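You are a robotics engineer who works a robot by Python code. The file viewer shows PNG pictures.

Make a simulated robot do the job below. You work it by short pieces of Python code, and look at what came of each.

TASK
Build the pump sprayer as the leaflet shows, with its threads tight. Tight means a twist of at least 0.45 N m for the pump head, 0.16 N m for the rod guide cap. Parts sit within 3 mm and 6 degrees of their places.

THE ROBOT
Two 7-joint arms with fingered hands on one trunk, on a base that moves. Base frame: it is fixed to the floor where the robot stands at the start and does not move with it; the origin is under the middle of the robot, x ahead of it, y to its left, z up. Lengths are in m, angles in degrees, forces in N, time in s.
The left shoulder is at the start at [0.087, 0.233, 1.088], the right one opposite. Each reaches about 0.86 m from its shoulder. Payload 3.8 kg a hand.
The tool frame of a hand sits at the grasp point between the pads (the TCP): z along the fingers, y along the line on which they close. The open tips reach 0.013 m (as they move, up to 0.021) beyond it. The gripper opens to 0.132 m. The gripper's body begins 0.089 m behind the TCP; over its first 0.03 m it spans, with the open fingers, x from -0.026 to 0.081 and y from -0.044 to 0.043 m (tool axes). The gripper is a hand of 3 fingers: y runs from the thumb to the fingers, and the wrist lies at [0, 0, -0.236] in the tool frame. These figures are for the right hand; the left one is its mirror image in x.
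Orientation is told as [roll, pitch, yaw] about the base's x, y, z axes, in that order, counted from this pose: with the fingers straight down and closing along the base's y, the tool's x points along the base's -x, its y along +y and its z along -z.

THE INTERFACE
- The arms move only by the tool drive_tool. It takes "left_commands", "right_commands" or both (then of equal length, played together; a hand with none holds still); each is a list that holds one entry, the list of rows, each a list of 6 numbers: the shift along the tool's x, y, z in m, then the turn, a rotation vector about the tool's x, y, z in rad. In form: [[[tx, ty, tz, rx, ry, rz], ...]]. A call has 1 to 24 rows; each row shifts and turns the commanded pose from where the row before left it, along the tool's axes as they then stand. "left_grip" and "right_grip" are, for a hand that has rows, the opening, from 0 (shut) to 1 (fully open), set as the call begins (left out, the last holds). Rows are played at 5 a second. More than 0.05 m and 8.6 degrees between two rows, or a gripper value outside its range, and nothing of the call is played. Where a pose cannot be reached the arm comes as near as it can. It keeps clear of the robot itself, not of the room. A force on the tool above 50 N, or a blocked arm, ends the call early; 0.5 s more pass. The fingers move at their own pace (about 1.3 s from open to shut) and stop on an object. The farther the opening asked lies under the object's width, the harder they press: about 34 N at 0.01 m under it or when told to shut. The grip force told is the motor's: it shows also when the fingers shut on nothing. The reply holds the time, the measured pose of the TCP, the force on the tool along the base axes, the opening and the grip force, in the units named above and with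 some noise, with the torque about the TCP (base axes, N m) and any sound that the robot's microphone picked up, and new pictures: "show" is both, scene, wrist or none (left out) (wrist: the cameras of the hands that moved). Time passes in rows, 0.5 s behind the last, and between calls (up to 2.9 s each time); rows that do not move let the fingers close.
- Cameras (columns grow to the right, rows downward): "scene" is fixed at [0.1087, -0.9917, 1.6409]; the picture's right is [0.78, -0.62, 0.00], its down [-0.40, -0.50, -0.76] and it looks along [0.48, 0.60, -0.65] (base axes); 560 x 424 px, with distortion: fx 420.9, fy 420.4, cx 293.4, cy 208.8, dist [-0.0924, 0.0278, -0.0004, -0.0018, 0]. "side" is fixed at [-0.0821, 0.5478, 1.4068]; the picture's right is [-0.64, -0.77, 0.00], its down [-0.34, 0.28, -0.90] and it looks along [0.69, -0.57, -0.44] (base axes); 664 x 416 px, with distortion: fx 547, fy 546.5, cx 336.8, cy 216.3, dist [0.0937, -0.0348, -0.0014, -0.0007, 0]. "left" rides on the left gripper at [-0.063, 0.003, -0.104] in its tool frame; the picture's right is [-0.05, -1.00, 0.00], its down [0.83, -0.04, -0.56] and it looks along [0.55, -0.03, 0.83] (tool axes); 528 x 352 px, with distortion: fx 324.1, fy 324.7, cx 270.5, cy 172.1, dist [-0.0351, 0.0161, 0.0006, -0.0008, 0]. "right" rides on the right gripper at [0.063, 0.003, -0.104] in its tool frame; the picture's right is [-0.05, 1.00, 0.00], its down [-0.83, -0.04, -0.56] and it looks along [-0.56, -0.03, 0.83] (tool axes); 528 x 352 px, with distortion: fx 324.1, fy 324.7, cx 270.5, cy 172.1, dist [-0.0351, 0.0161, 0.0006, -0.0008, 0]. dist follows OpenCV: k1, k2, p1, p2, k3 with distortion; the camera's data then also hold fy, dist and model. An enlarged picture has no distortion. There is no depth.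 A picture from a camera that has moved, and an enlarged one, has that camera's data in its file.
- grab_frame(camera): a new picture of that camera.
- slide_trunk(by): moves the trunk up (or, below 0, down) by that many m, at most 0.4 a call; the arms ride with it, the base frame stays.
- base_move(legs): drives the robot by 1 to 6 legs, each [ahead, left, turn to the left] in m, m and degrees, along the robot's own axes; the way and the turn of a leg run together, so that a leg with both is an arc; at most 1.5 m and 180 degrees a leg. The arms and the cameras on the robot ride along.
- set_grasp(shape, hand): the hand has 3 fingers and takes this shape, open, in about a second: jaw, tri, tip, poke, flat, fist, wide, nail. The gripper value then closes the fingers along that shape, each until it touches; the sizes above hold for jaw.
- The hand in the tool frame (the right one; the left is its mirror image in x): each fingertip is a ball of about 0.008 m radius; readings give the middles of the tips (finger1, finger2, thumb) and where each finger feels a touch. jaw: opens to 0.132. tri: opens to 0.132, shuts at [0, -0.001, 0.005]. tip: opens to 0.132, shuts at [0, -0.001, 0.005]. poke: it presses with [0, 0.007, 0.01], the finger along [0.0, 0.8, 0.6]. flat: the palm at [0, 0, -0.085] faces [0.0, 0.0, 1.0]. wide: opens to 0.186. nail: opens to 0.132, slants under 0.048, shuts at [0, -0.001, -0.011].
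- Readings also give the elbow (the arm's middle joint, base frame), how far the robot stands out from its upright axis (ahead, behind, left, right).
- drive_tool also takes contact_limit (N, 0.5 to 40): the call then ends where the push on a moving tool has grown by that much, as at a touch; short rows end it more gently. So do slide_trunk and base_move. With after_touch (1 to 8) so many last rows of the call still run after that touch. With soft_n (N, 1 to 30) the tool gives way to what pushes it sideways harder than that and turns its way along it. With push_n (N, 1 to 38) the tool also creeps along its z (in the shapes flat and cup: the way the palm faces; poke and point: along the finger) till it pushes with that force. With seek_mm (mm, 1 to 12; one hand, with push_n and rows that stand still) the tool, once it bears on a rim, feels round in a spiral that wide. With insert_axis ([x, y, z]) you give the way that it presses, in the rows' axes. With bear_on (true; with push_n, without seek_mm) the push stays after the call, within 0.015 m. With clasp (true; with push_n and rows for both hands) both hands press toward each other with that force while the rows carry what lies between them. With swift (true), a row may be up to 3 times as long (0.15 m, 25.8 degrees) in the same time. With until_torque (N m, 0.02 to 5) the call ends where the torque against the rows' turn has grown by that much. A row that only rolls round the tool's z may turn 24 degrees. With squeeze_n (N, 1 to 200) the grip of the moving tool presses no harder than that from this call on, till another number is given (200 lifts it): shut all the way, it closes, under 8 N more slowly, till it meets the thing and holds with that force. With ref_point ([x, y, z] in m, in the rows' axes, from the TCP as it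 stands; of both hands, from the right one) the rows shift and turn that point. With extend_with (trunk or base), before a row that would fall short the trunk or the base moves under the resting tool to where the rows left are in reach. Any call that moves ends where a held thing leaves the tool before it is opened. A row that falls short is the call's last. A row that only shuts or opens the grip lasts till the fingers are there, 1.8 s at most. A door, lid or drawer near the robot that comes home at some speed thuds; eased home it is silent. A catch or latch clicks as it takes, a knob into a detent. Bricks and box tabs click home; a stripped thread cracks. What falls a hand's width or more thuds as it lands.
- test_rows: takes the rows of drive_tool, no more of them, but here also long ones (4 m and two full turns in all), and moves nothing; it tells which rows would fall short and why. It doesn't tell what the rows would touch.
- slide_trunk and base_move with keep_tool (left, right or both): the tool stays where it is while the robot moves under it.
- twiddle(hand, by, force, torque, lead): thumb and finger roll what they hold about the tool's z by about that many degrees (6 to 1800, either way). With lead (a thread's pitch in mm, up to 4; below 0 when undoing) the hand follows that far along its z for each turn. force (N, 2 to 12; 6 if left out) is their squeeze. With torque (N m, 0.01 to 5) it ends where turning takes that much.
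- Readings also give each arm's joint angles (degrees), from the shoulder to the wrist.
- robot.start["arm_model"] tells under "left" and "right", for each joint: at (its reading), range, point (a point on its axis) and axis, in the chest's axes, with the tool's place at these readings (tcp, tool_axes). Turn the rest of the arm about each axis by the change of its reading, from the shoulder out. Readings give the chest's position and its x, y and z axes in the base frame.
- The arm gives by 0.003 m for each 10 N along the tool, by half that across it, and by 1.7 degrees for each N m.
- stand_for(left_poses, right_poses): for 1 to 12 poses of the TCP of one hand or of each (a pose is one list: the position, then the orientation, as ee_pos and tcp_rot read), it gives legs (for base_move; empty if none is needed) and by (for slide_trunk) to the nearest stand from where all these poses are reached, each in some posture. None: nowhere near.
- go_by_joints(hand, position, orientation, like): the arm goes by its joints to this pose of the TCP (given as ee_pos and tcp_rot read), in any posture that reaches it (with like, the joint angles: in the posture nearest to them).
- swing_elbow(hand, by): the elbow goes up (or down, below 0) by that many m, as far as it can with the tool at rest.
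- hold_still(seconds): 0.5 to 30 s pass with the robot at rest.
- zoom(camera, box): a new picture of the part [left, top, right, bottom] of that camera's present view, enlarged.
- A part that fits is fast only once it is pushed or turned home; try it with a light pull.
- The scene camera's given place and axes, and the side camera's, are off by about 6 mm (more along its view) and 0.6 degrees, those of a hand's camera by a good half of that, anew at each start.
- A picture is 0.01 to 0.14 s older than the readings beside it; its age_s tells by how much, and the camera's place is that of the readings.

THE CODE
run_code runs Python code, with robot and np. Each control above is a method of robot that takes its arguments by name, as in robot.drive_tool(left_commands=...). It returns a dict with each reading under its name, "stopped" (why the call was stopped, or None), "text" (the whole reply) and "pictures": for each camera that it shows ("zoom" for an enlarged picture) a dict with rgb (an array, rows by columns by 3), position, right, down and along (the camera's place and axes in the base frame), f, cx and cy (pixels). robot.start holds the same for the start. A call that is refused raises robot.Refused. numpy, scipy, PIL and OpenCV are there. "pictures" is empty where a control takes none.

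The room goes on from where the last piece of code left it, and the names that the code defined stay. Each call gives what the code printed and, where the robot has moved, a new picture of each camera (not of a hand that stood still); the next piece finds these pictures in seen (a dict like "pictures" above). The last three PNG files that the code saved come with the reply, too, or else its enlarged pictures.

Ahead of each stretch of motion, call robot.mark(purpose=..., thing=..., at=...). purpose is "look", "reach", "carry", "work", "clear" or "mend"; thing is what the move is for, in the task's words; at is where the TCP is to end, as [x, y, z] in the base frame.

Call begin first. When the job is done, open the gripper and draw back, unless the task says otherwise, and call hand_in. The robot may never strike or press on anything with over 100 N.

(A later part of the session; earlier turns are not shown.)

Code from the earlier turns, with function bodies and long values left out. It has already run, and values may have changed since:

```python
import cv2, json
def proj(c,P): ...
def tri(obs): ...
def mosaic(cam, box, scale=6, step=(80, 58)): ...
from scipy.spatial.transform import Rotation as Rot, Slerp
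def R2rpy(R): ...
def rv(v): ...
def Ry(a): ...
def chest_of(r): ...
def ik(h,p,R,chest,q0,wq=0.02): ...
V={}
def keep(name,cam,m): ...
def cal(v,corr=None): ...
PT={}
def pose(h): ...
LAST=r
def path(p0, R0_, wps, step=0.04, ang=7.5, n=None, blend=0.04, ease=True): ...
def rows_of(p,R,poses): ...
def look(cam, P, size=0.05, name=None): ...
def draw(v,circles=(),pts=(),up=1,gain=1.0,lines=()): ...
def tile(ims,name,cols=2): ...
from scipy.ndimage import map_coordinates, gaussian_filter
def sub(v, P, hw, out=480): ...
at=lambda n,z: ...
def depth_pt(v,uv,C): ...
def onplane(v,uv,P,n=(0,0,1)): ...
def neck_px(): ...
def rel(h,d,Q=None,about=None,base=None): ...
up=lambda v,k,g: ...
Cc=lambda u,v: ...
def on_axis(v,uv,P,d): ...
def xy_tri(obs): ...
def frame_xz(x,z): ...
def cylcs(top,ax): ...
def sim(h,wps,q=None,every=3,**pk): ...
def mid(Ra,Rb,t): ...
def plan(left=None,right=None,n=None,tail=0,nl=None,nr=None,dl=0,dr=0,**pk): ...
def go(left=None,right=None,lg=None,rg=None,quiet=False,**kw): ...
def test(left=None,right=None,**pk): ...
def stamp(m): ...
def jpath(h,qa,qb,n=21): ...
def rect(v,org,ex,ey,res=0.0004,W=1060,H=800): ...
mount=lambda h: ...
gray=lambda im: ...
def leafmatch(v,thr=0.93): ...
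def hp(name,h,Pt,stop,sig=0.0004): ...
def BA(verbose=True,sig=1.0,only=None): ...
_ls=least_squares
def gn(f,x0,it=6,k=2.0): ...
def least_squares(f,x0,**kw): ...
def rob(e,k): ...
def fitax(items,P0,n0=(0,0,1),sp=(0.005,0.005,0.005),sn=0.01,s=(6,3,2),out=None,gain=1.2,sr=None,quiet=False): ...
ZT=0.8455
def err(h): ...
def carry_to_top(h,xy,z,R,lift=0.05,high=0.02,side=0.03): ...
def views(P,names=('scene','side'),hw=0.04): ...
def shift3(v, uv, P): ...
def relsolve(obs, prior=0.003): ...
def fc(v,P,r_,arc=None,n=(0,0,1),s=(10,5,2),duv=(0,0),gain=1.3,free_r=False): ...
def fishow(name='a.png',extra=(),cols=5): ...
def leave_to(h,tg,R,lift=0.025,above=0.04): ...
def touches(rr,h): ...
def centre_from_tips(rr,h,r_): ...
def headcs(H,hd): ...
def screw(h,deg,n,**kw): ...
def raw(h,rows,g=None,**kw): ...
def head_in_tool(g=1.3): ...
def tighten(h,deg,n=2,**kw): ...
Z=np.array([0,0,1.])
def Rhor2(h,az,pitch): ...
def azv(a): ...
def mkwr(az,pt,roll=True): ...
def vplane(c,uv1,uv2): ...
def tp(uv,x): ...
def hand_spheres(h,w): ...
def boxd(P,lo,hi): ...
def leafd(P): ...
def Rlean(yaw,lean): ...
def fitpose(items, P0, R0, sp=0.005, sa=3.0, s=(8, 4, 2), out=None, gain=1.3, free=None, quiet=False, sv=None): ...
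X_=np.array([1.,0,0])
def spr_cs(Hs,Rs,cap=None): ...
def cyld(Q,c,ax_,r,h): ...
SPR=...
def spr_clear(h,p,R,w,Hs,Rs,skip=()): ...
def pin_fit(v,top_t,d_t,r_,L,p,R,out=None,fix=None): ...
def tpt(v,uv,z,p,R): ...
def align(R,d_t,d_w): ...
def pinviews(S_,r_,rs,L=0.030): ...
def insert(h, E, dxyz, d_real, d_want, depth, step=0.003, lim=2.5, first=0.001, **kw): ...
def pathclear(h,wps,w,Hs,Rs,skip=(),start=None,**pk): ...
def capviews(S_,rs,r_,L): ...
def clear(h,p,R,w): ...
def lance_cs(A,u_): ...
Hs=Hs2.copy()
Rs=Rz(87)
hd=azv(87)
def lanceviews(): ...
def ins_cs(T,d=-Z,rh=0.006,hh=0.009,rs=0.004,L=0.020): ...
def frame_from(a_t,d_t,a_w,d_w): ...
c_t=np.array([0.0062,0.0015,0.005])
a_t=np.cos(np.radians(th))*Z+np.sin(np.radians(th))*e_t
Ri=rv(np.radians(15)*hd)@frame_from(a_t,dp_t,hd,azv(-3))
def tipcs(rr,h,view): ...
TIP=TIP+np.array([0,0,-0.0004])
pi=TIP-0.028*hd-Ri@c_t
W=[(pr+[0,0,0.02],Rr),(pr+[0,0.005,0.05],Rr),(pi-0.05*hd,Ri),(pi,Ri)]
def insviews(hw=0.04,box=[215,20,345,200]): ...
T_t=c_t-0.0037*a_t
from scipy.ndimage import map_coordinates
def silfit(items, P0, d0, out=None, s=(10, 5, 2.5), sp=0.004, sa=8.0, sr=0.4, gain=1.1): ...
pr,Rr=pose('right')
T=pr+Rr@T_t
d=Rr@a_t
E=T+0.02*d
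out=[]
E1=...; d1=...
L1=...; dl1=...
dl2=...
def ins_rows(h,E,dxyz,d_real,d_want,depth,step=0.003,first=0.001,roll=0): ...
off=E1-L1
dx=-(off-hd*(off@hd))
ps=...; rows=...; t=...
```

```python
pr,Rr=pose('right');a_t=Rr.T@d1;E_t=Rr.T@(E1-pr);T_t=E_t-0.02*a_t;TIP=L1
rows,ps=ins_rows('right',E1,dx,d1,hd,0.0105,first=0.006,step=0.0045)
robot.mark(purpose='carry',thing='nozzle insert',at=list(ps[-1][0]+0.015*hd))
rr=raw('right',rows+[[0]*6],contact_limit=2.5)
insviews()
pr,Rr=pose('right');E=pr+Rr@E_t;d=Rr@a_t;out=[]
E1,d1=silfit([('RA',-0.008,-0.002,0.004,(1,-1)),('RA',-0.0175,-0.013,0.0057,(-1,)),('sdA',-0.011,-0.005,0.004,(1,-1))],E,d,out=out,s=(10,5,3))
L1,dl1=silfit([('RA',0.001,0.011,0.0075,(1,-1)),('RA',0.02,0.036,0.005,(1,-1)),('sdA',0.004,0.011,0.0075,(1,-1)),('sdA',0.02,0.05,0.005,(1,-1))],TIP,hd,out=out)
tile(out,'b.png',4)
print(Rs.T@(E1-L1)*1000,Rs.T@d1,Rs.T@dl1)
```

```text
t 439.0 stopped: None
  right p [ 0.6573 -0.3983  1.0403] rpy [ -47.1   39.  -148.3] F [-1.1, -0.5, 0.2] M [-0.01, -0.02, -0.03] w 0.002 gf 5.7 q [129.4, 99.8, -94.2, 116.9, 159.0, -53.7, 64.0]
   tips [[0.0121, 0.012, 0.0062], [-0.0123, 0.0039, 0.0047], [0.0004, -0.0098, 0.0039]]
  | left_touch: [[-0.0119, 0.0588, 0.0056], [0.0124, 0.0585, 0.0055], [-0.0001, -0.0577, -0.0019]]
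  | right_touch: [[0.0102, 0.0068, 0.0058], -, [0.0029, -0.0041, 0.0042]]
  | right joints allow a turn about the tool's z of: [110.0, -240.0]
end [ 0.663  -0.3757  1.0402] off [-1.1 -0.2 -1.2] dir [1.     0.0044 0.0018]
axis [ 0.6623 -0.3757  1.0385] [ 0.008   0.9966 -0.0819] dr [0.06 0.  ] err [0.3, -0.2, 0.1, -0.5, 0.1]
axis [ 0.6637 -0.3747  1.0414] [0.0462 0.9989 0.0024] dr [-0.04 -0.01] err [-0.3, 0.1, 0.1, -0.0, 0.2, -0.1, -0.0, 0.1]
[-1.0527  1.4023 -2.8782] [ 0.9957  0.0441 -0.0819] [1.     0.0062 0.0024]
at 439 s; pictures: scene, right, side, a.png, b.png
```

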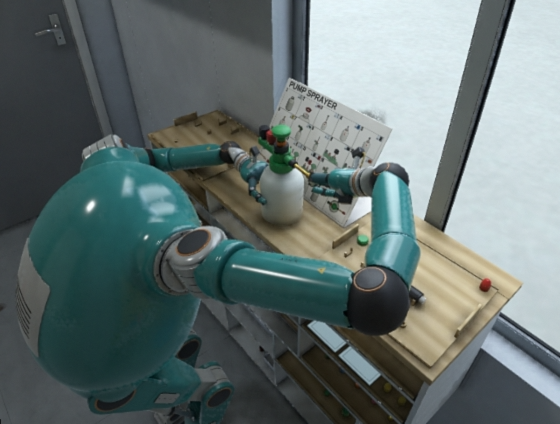

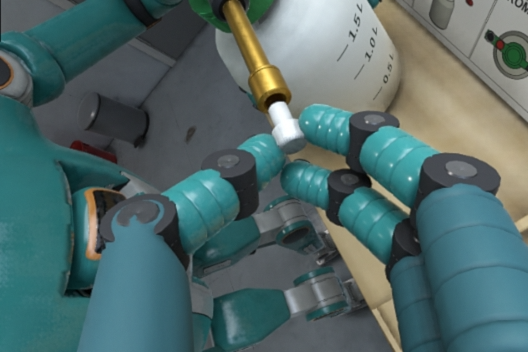

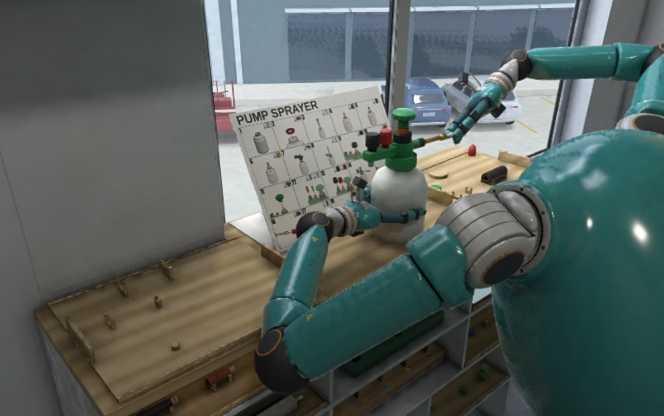

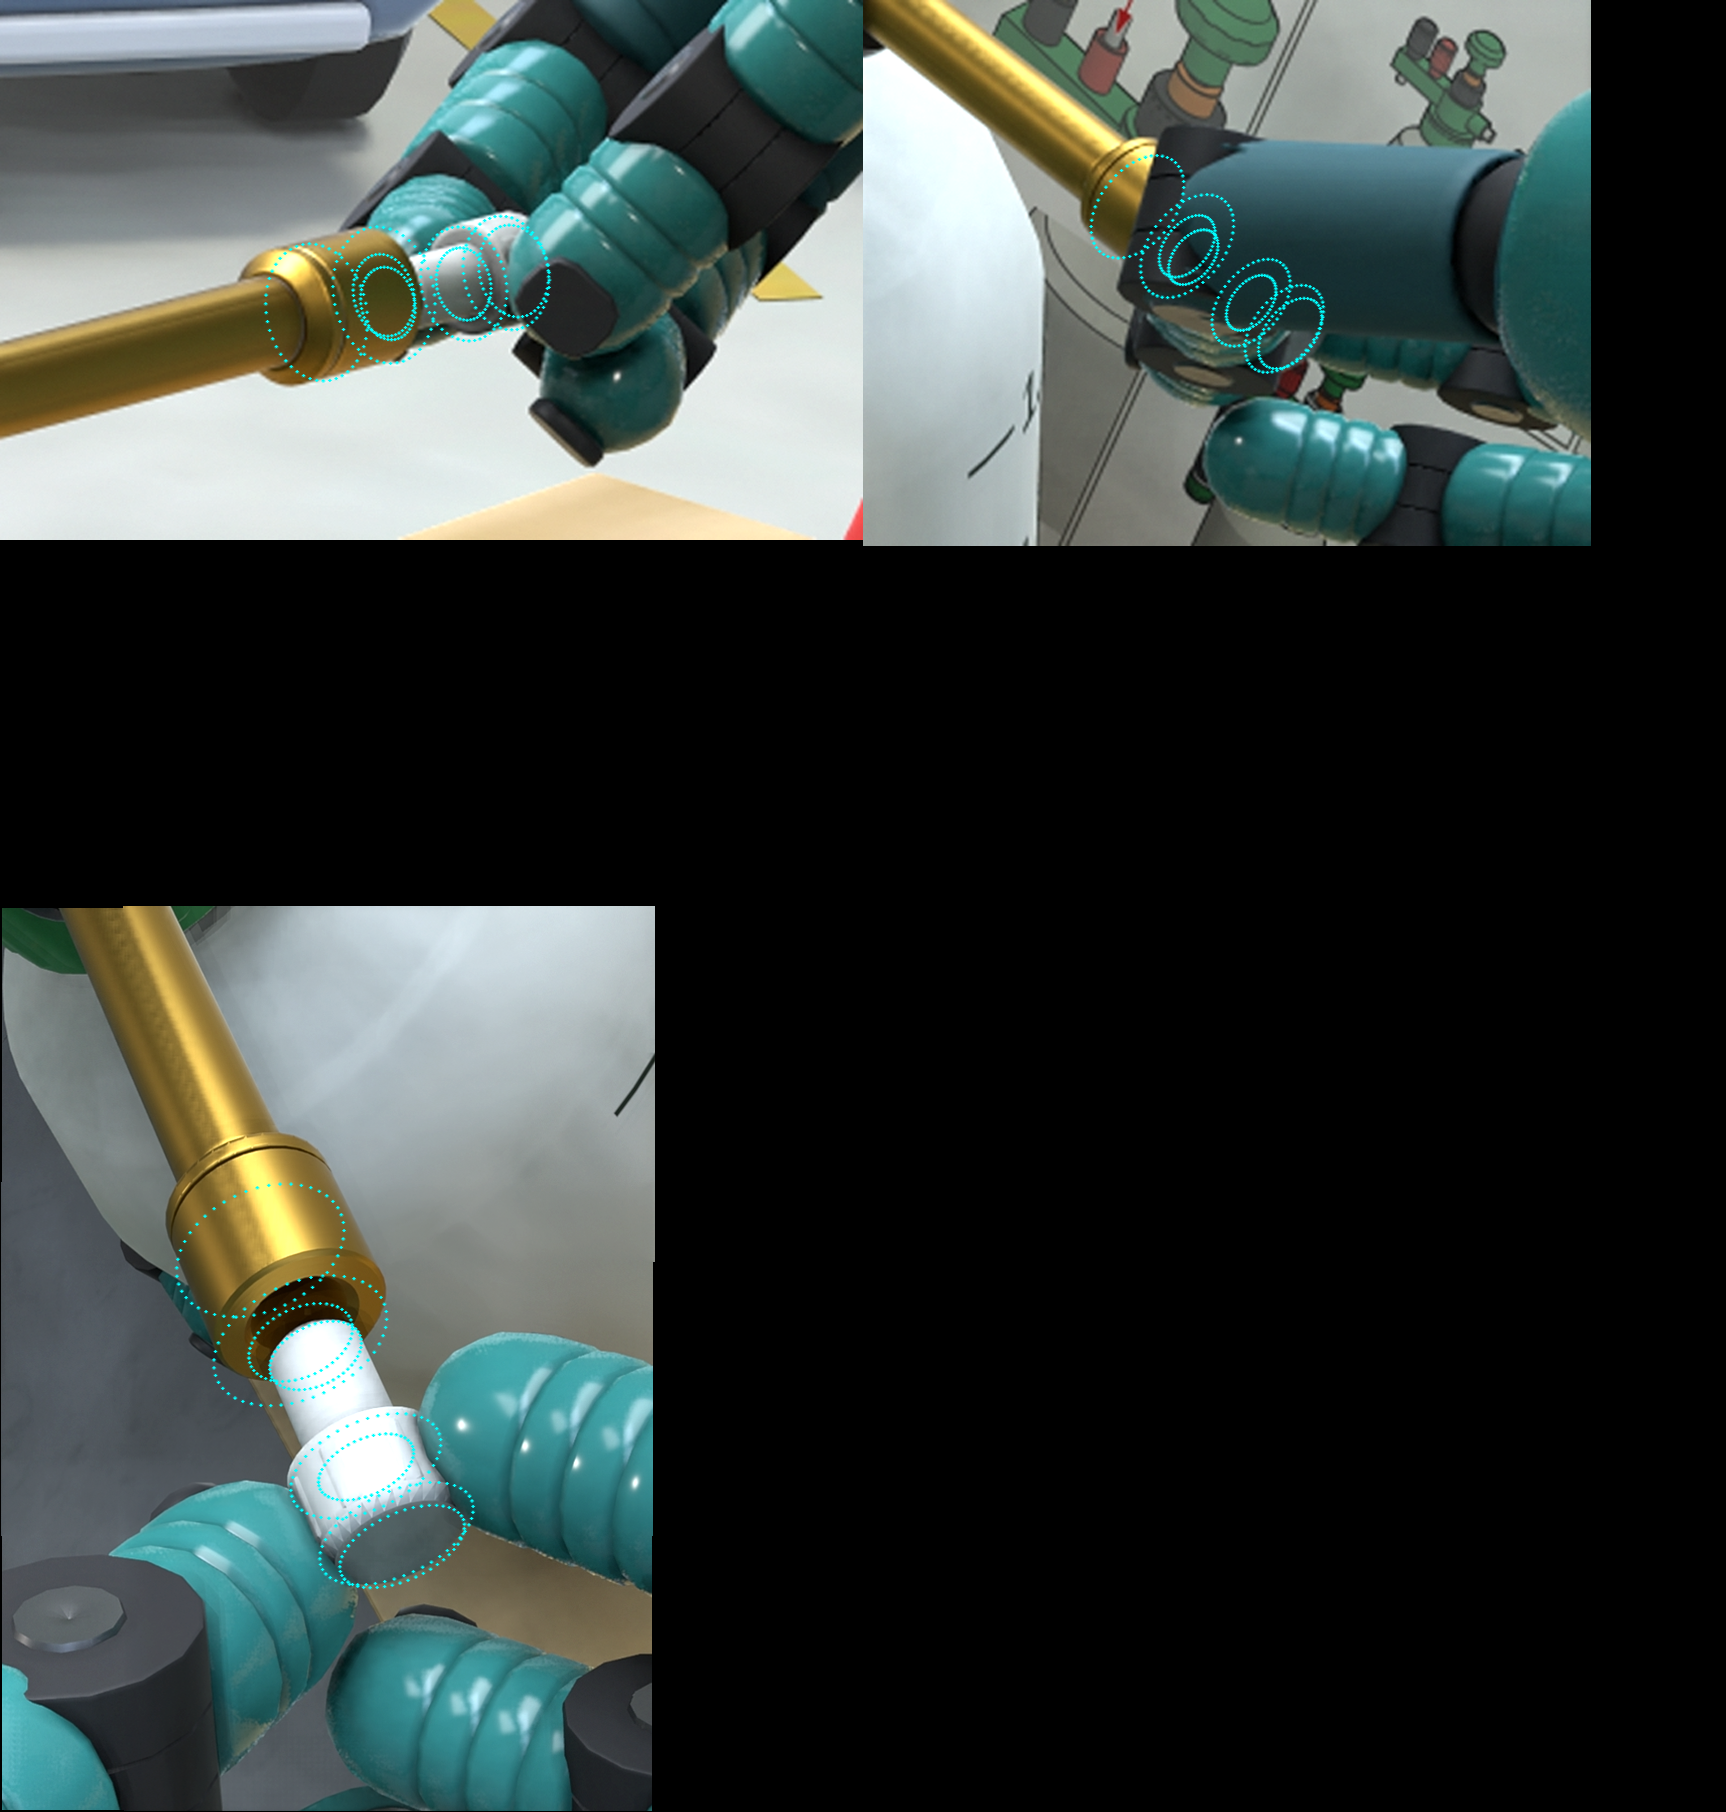

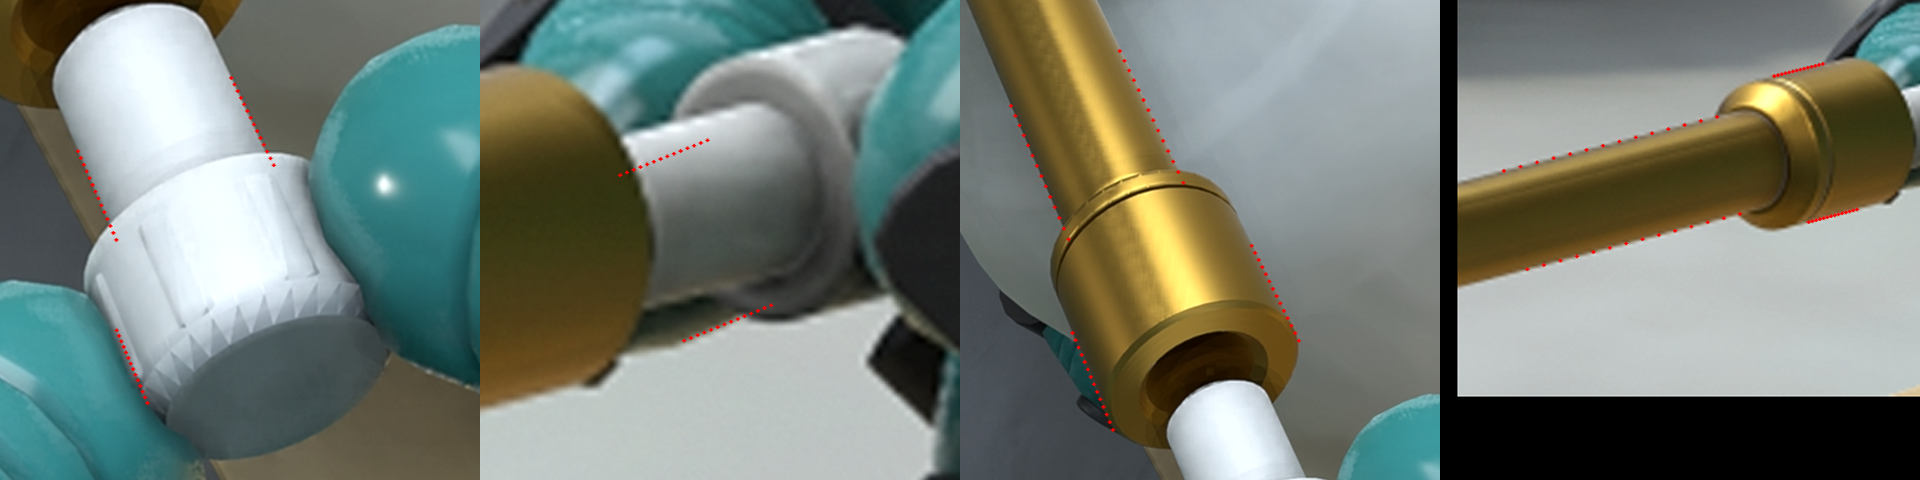

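```python
out=[]
E1,d1=silfit([('RA',-0.008,-0.002,0.004,(1,-1)),('RA',-0.0175,-0.013,0.0057,(-1,)),('sdA',-0.011,-0.006,0.004,(1,-1))],E+np.array([0.0006,0,0.0008]),d,out=out,s=(4,2.5),sa=2)
tile(out,'b.png',4)
print(Rs.T@(E1-L1)*1000,Rs.T@d1,Rs.T@dl1)
```

```text
axis [ 0.6632 -0.3757  1.0406] [0.0533 0.9986 0.0072] dr [-0.02 -0.11] err [-0.0, -0.2, 0.0, -0.3, 0.2]
[-1.0223  0.5109 -0.8086] [ 1.     -0.001   0.0072] [1.     0.0062 0.0024]
at 439 s; pictures: b.png
```

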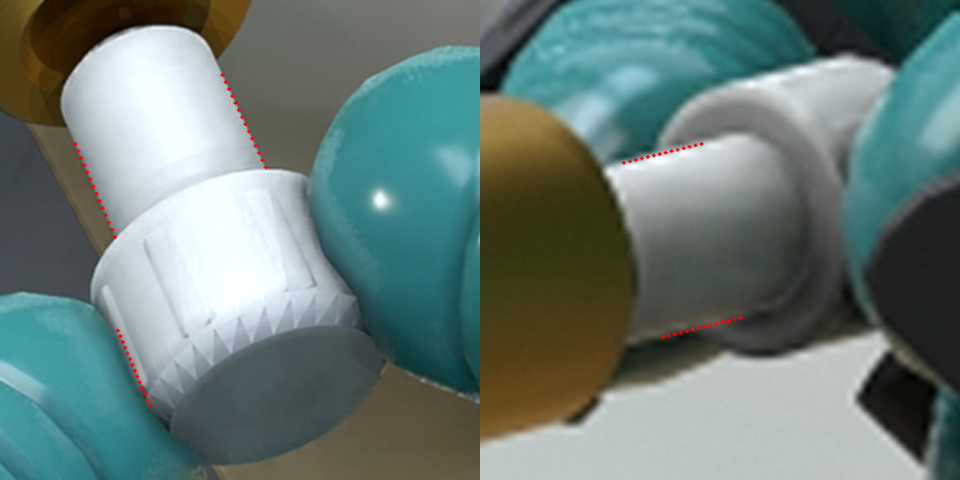

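```python
off=E1-L1;dx=-(off-hd*(off@hd))*0.9
robot.mark(purpose='work',thing='nozzle insert',at=list(pose('right')[0]+0.015*hd))
rr=insert('right',E1,dx,hd,hd,0.0185,step=0.003,lim=3.0,first=0.0005)
insviews()
```

```text
t 441.1 stopped: stopped in row 7 (right hand): the force on the tool changed by as much as was asked; the commanded pose now lies on the row's line, as far along as the tool got
  right p [ 0.6587 -0.3831  1.0419] rpy [ -47.3   38.9 -148.4] F [0.8, 0.1, 0.3] M [0.0, -0.01, -0.02] w 0.0009 gf 6.5 q [129.3, 98.0, -93.3, 117.5, 158.4, -51.7, 65.9]
   tips [[0.0118, 0.0106, 0.0061], [-0.0123, 0.0039, 0.0047], [0.0002, -0.0115, 0.0038]]
  | left_touch: [[-0.0118, 0.0595, 0.0047], [0.0121, 0.0592, 0.0047], [0.0001, -0.0582, -0.0015]]
  | right_touch: [[0.009, 0.0065, 0.0061], -, [0.0029, -0.0051, 0.005]]
  | right joints allow a turn about the tool's z of: [110.0, -250.0]
  | heard: snap
  | stopped in row 7 (right hand): the force on the tool changed by as much as was asked; the commanded pose now lies on the row's line, as far along as the tool got
  went along 15.2 mm
end [ 0.6644 -0.3605  1.0418] off [14.2 -0.8  0.4] dir [1.     0.0044 0.0027]
at 441 s; pictures: scene, right, side, a.png
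```

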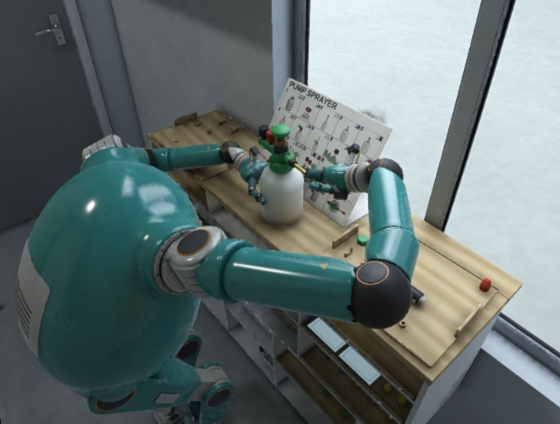

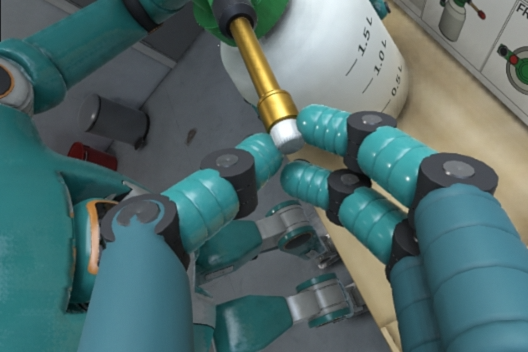

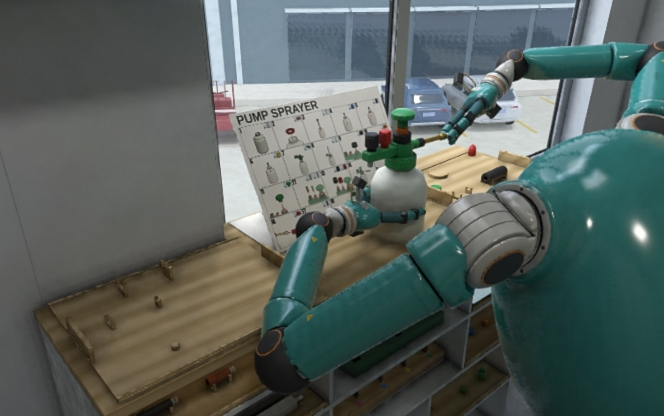

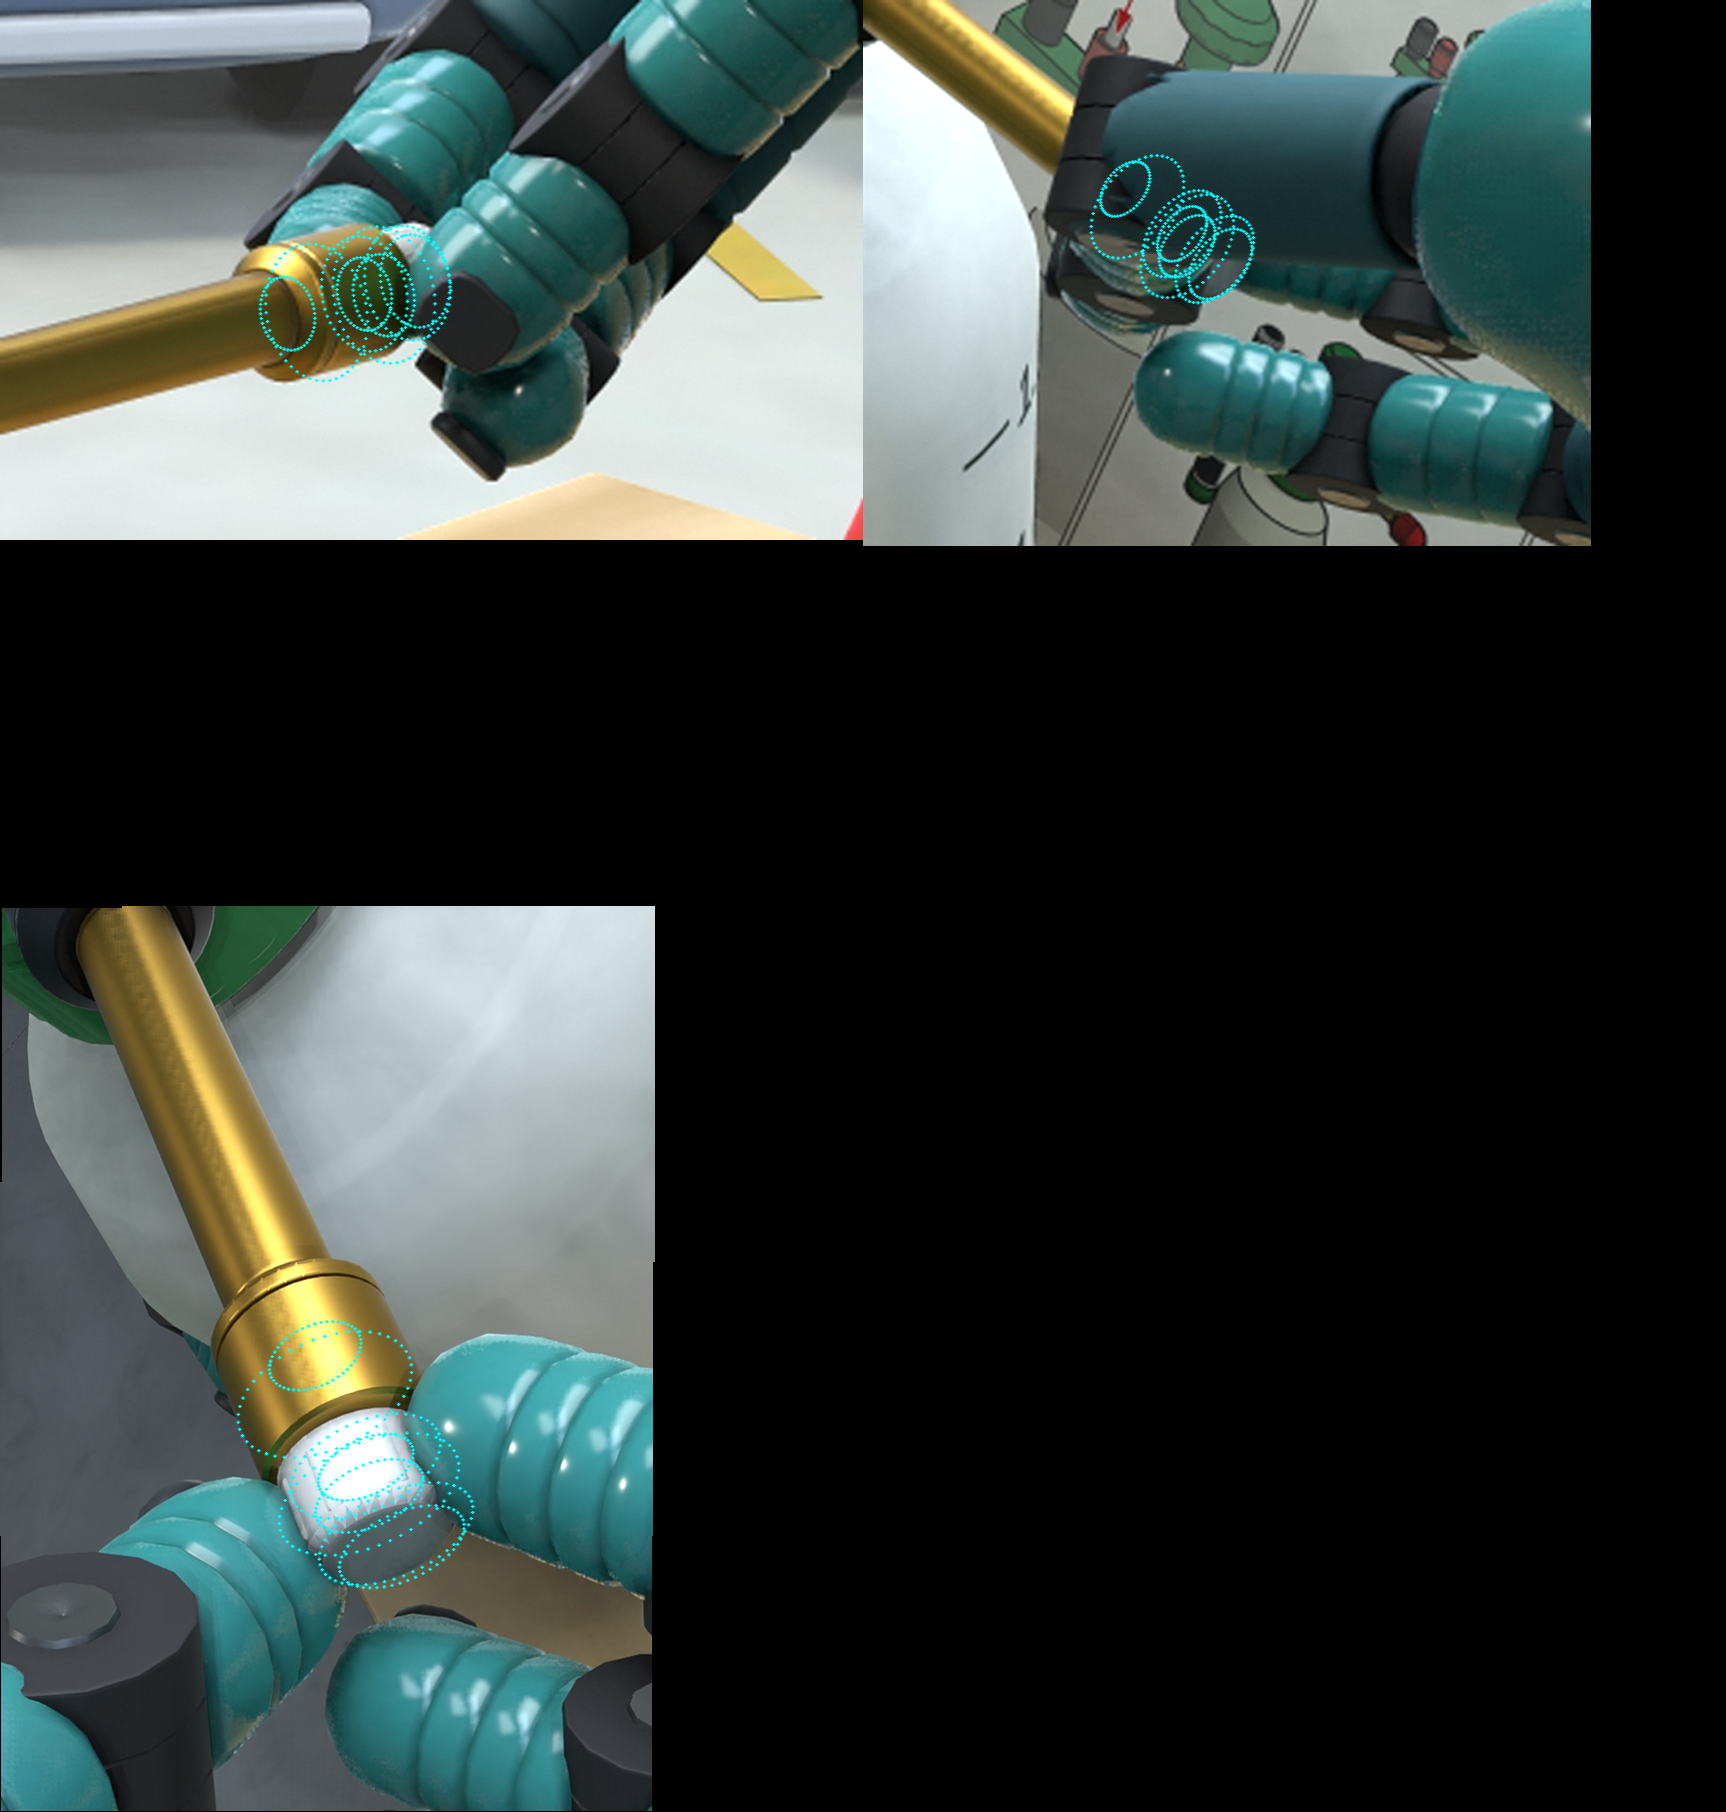

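```python
pr,Rr=pose('right')
robot.mark(purpose='work',thing='nozzle insert (light check pull)',at=list(pr-0.003*hd))
rr=raw('right',rows_of(pr,Rr,[(pr-0.0015*k*hd,Rr) for k in (1,2)])+[[0]*6]*2)
keep('RB','right',mosaic('right',[235,70,335,170],5))
tile([draw('RB',gain=1.1)],'a.png')
```

```text
t 441.9 stopped: None
  right p [ 0.6581 -0.3858  1.0405] rpy [ -47.3   38.9 -148.4] F [-0.5, 1.4, -0.8] M [0.01, 0.01, 0.02] w 0.0007 gf 6.1 q [129.2, 98.3, -93.3, 117.5, 158.5, -52.0, 65.6]
   tips [[0.0118, 0.0106, 0.0061], [-0.0123, 0.0039, 0.0047], [0.0006, -0.0113, 0.0046]]
  | left_mean force: [-0.56, -1.68, 0.06]
  | left_touch: [[-0.0119, 0.0588, 0.005], [0.0118, 0.0593, 0.0049], [0.0004, -0.0584, -0.0019]]
  | right_mean force: [0.77, 1.84, -0.93]
  | right_touch: [[0.0097, 0.0058, 0.0057], -, [0.0028, -0.0047, 0.0056]]
  | right joints allow a turn about the tool's z of: [110.0, -250.0]
at 442 s; pictures: scene, side, a.png
```

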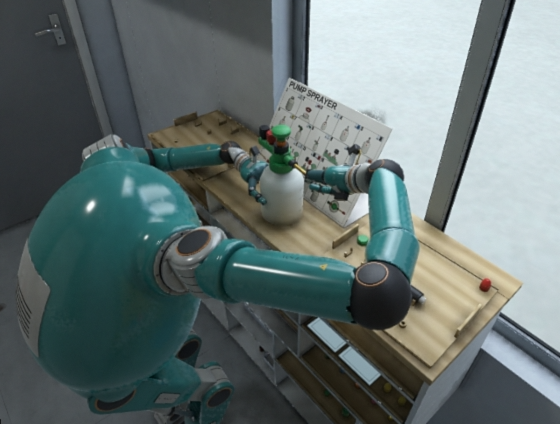

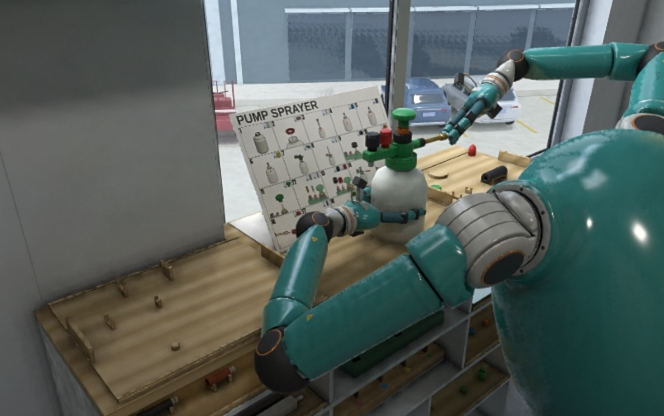

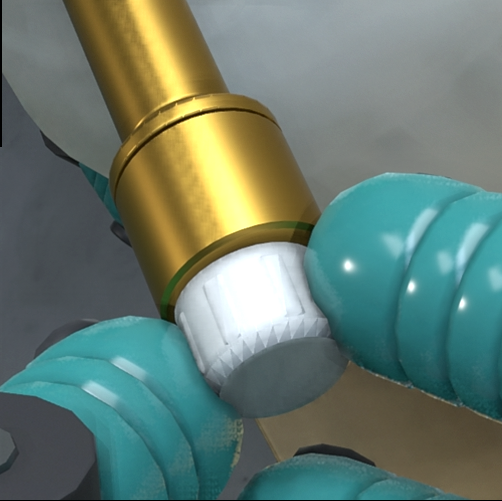

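```python
Pn=PT['nozzle'].copy();print(Pn)
def noz_cs(B,d=Z): return [(B+0.001*d,0.0115,d),(B+0.018*d,0.0115,d),(B+0.0262*d,0.0092,d),(B+0.0325*d,0.004,d)]
B=np.r_[Pn[:2],ZT]
P,e=tri([(cal('scN'),(979-664,153)),(cal('sdN'),(1683-1328,143))]);print(P,e)
r1=[onplane('scN',uv,[0,0,0.8495]) for uv in [(700-664,25),(1140-664,292)]];print(r1)
r2=[onplane('sdN',uv,[0,0,0.8495]) for uv in [(1340-1328,345),(1595-1328,243)]];print(r2)
tile([draw('scN',noz_cs(B),gain=1.2,up=1.5),draw('sdN',noz_cs(B),gain=1.2,up=1.5)],'a.png')
q0=np.array(LAST['right_joint angles']);ch=chest_of(LAST)
c_t=np.array([0,0.002,0.005])
for th in (10,15,20):
    a_t=np.cos(np.radians(th))*Z+np.sin(np.radians(th))*X_
    for yaw in (-30,-50):
        Rp=frame_from(a_t,np.array([0,1.,0]),-Z,azv(90+yaw));pp=np.r_[Pn[:2],0.861]-Rp@c_t
        q=q0.copy();em=0
        for p,R in path(*pose('right'),[(pp+[0,0,0.05],Rp),(pp,Rp)]): q,e=ik('right',p,R,ch,q,wq=0.3);em=max(em,e)
        print('th',th,'rpy',R2rpy(Rp).round(0),q.round(0),round(e,1),round(em,1))
```

```text
[ 0.8818 -0.7795  0.8781]
[ 0.8815 -0.7796  0.8785] [0.0003 0.0003]
[array([ 0.8994, -0.7262,  0.8495]), array([ 0.9054, -0.8043,  0.8495])]
[array([ 0.8979, -0.701 ,  0.8495]), array([ 0.9048, -0.7872,  0.8495])]
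th 10 rpy [ -0. -10. -30.] [114.  73. -98.  46. 107. -74. -63.] 0.0 0.0
th 10 rpy [  0. -10. -50.] [ 116.   71. -101.   44.  106.  -76.  -43.] 0.0 0.0
th 15 rpy [  0. -15. -30.] [115.  78. -98.  57. 102. -68. -57.] 0.0 0.0
th 15 rpy [  0. -15. -50.] [ 117.   75. -102.   55.  100.  -71.  -35.] 0.0 0.0
th 20 rpy [  0. -20. -30.] [ 116.   82. -100.   66.   97.  -63.  -50.] 0.0 0.0
th 20 rpy [ -0. -20. -50.] [ 119.   78. -104.   63.   94.  -67.  -28.] 0.0 0.0
at 442 s; pictures: a.png
```

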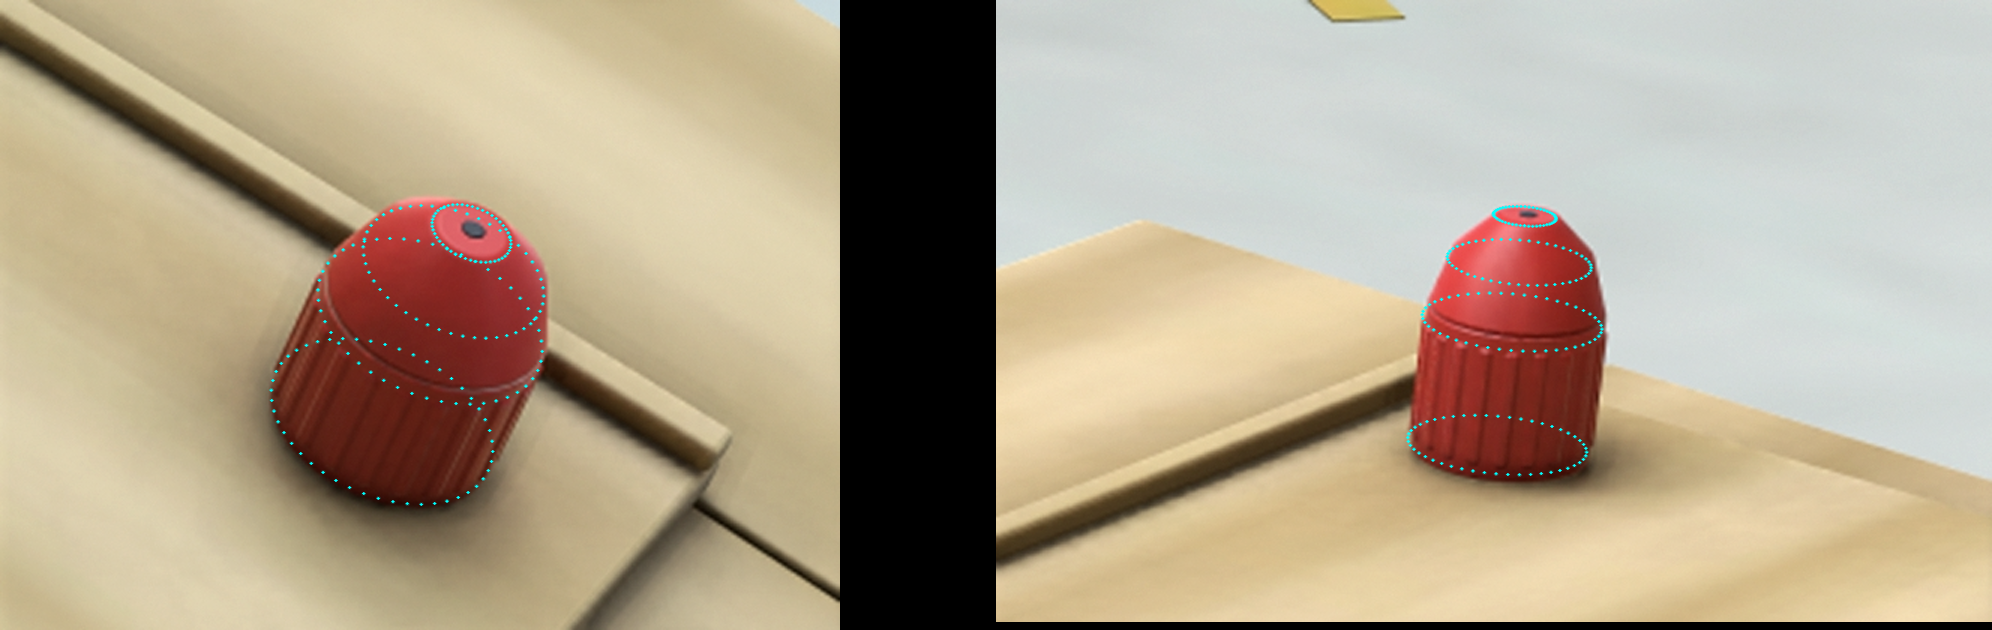

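```python
Pn=np.array([0.8819,-0.7799,0.8785])
SPR['ins']=([-0.1325,0,-0.0252],X_,0.0058,0.004)
pr,Rr=pose('right')
for th,roll in ((15,0),(15,25),(15,45),(18,30)):
    a_t=np.cos(np.radians(th))*Z+np.sin(np.radians(th))*X_
    Rp=frame_from(a_t,np.array([0,1.,0]),-Z,azv(90-45));pp=np.r_[Pn[:2],0.8617]-Rp@c_t
    Ri=rv(np.radians(roll)*hd)@frame_from(a_t,np.array([0,1.,0]),hd,azv(-3));pi=TIP-(0.008+0.012+0.0162)*hd-Ri@c_t
    W=[(pr-0.035*hd+[0,0,0.004],Rr),(pp+[-0.012,0.012,0.05],Rp)]
    W2=[(pp,Rp),(pp+[0,0,0.05],Rp),(pi-0.05*hd,Ri),(pi+0.036*hd,Ri)]
    print(th,roll,Ri[:,2].round(2))
    t=test(right=W+W2)
```

```text
15 0 [ 0.05  0.96 -0.26]
35 rows; every row is in reach
right fingertips at the last pose, as now bent (base frame): [[0.673, -0.373, 1.054], [0.665, -0.381, 1.031], [0.651, -0.376, 1.042]]
15 25 [-0.06  0.97 -0.23]
37 rows; every row is in reach
right fingertips at the last pose, as now bent (base frame): [[0.677, -0.373, 1.049], [0.661, -0.381, 1.031], [0.652, -0.376, 1.048]]
15 45 [-0.13  0.97 -0.18]
38 rows; every row is in reach
right fingertips at the last pose, as now bent (base frame): [[0.678, -0.373, 1.044], [0.656, -0.38, 1.033], [0.654, -0.376, 1.052]]
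18 30 [-0.1   0.96 -0.27]
37 rows; every row is in reach
right fingertips at the last pose, as now bent (base frame): [[0.677, -0.373, 1.048], [0.66, -0.381, 1.032], [0.652, -0.376, 1.049]]
at 442 s; pictures: scene, side
```

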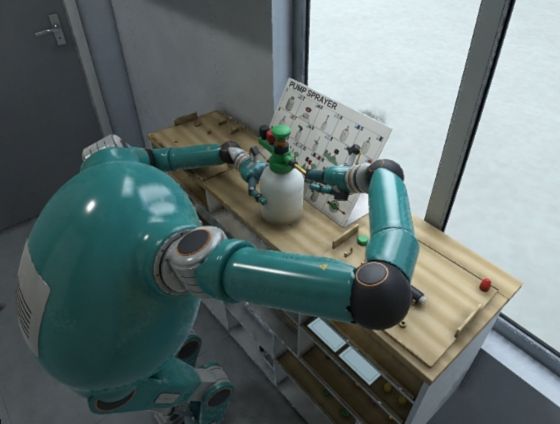

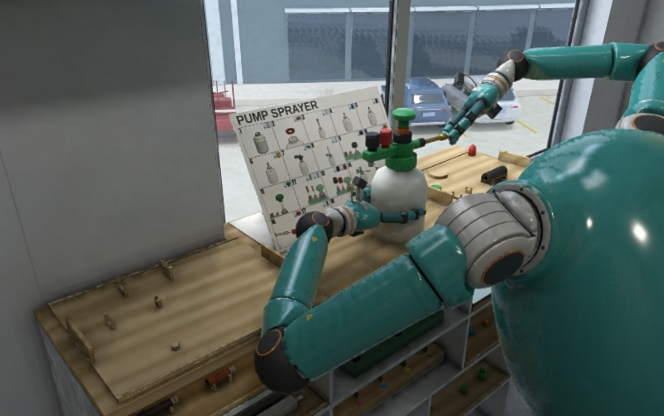

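```python
th=15
a_t=np.cos(np.radians(th))*Z+np.sin(np.radians(th))*X_
Rp=frame_from(a_t,np.array([0,1.,0]),-Z,azv(90-45));pp=np.r_[Pn[:2],0.8617]-Rp@c_t
W=[(pr-0.035*hd+[0,0,0.004],Rr),(pp+[-0.010,0.010,0.046],Rp)]
o=pathclear('right',W,0.045,Hs,Rs);sim('right',W)
robot.mark(purpose='reach',thing='nozzle cap',at=list(W[-1][0]))
if min(o[k] for k in ('win','leaf','th2','th3','tray'))>15:
    rr=go(right=W,rg=0.36,dr=2,blend=0.03)
    pr,Rr=pose('right')
    uv=proj(cal(dict(robot.grab_frame(camera='right')['pictures']['right'],cam='right')),Pn-[0,0,0.016])[0];print(uv)
    keep('R19','right',mosaic('right',[max(0,uv[0]-60),max(0,uv[1]-55),uv[0]+60,max(0,uv[1]-55)+115],6))
    look('side',TIP+0.01*hd,0.04,'sdB');look('scene',TIP+0.01*hd,0.04,'scB')
    def noz_cs(B,d=Z): return [(B+0.001*d,0.012,d),(B+0.020*d,0.012,d),(B+0.0282*d,0.0092,d),(B+0.033*d,0.004,d)]
    tile([draw('R19',noz_cs(np.r_[Pn[:2],ZT]),gain=1.1),draw('sdB',gain=1.2),draw('scB',gain=1.3)],'a.png',3)
```

```text
right {'lance': 19, 'lend': 16, 'ins': 16}
0 [ 0.657 -0.407  1.043] [129. 101. -93. 116. 159. -55.  64.] elbow [ 0.42 -0.78  1.17] wrist [ 0.66 -0.61  1.17] err 0.0
3 [ 0.694 -0.482  1.021] [128.  95. -94.  98. 152. -76.  47.] elbow [ 0.45 -0.77  1.17] wrist [ 0.72 -0.65  1.18] err 0.0
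6 [ 0.736 -0.552  0.995] [128.  87. -94.  81. 140. -91.  27.] elbow [ 0.49 -0.75  1.18] wrist [ 0.78 -0.67  1.19] err 0.0
9 [ 0.778 -0.621  0.969] [128.  81. -96.  69. 125. -96.   4.] elbow [ 0.52 -0.73  1.17] wrist [ 0.81 -0.68  1.19] err 0.0
12 [ 0.821 -0.69   0.943] [126.  78. -98.  62. 112. -91. -18.] elbow [ 0.53 -0.72  1.17] wrist [ 0.83 -0.7   1.18] err 0.0
15 [ 0.863 -0.76   0.916] [ 123.   79. -100.   60.  100.  -78.  -36.] elbow [ 0.53 -0.72  1.16] wrist [ 0.83 -0.72  1.15] err 0.0
16 [ 0.87  -0.77   0.913] [ 122.   79. -101.   60.   99.  -76.  -38.] elbow [ 0.53 -0.72  1.15] wrist [ 0.83 -0.73  1.14] err 0.0
t 447.1 stopped: None
  right p [ 0.8683 -0.772   0.9136] rpy [ -0.1 -14.8 -44.9] F [-0.1, -0.5, -0.5] M [0.01, -0.01, -0.02] w 0.0479 gf 0.1 q [120.9, 78.7, -98.5, 59.3, 97.9, -76.7, -38.9]
   tips [[0.0122, 0.0324, 0.0061], [-0.0122, 0.0319, 0.0059], [0.0001, -0.0326, 0.0033]]
  | left_touch: [[-0.0124, 0.0592, 0.0055], [0.0114, 0.0588, 0.0056], [0.0001, -0.0577, -0.0003]]
  | right joints allow a turn about the tool's z of: [210.0, -130.0]
[291.5591 108.3397]
at 447 s; pictures: scene, right, side
```

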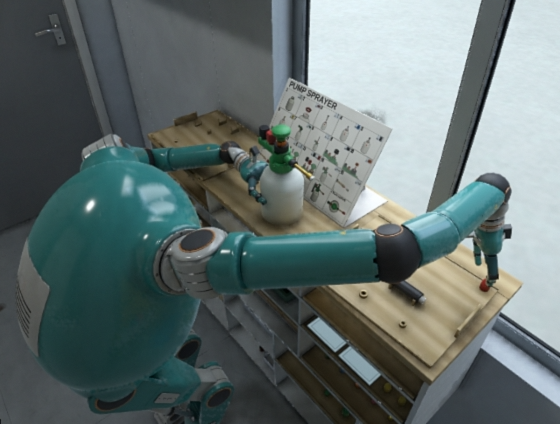

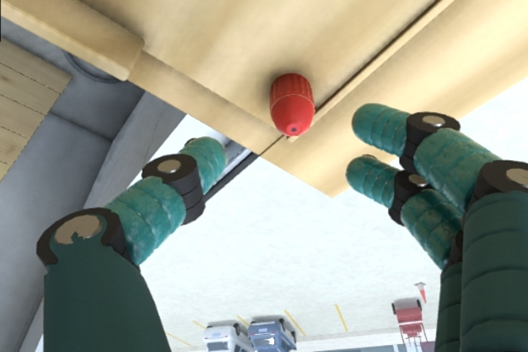

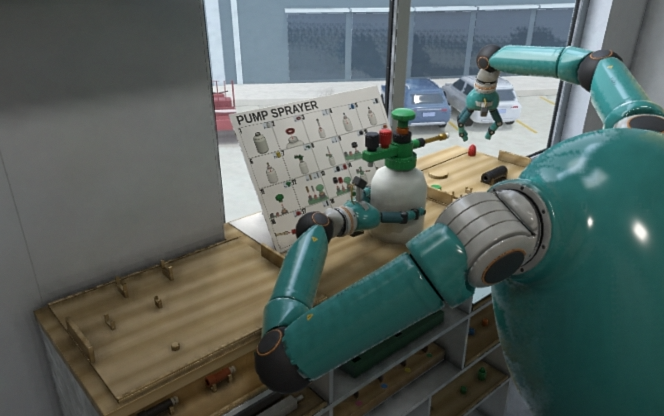

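```python
tile([draw('R19',noz_cs(np.r_[Pn[:2],ZT]),gain=1.1),draw('sdB',gain=1.2),draw('scB',gain=1.3)],'a.png',2)
```

```text
at 447 s; pictures: a.png
```

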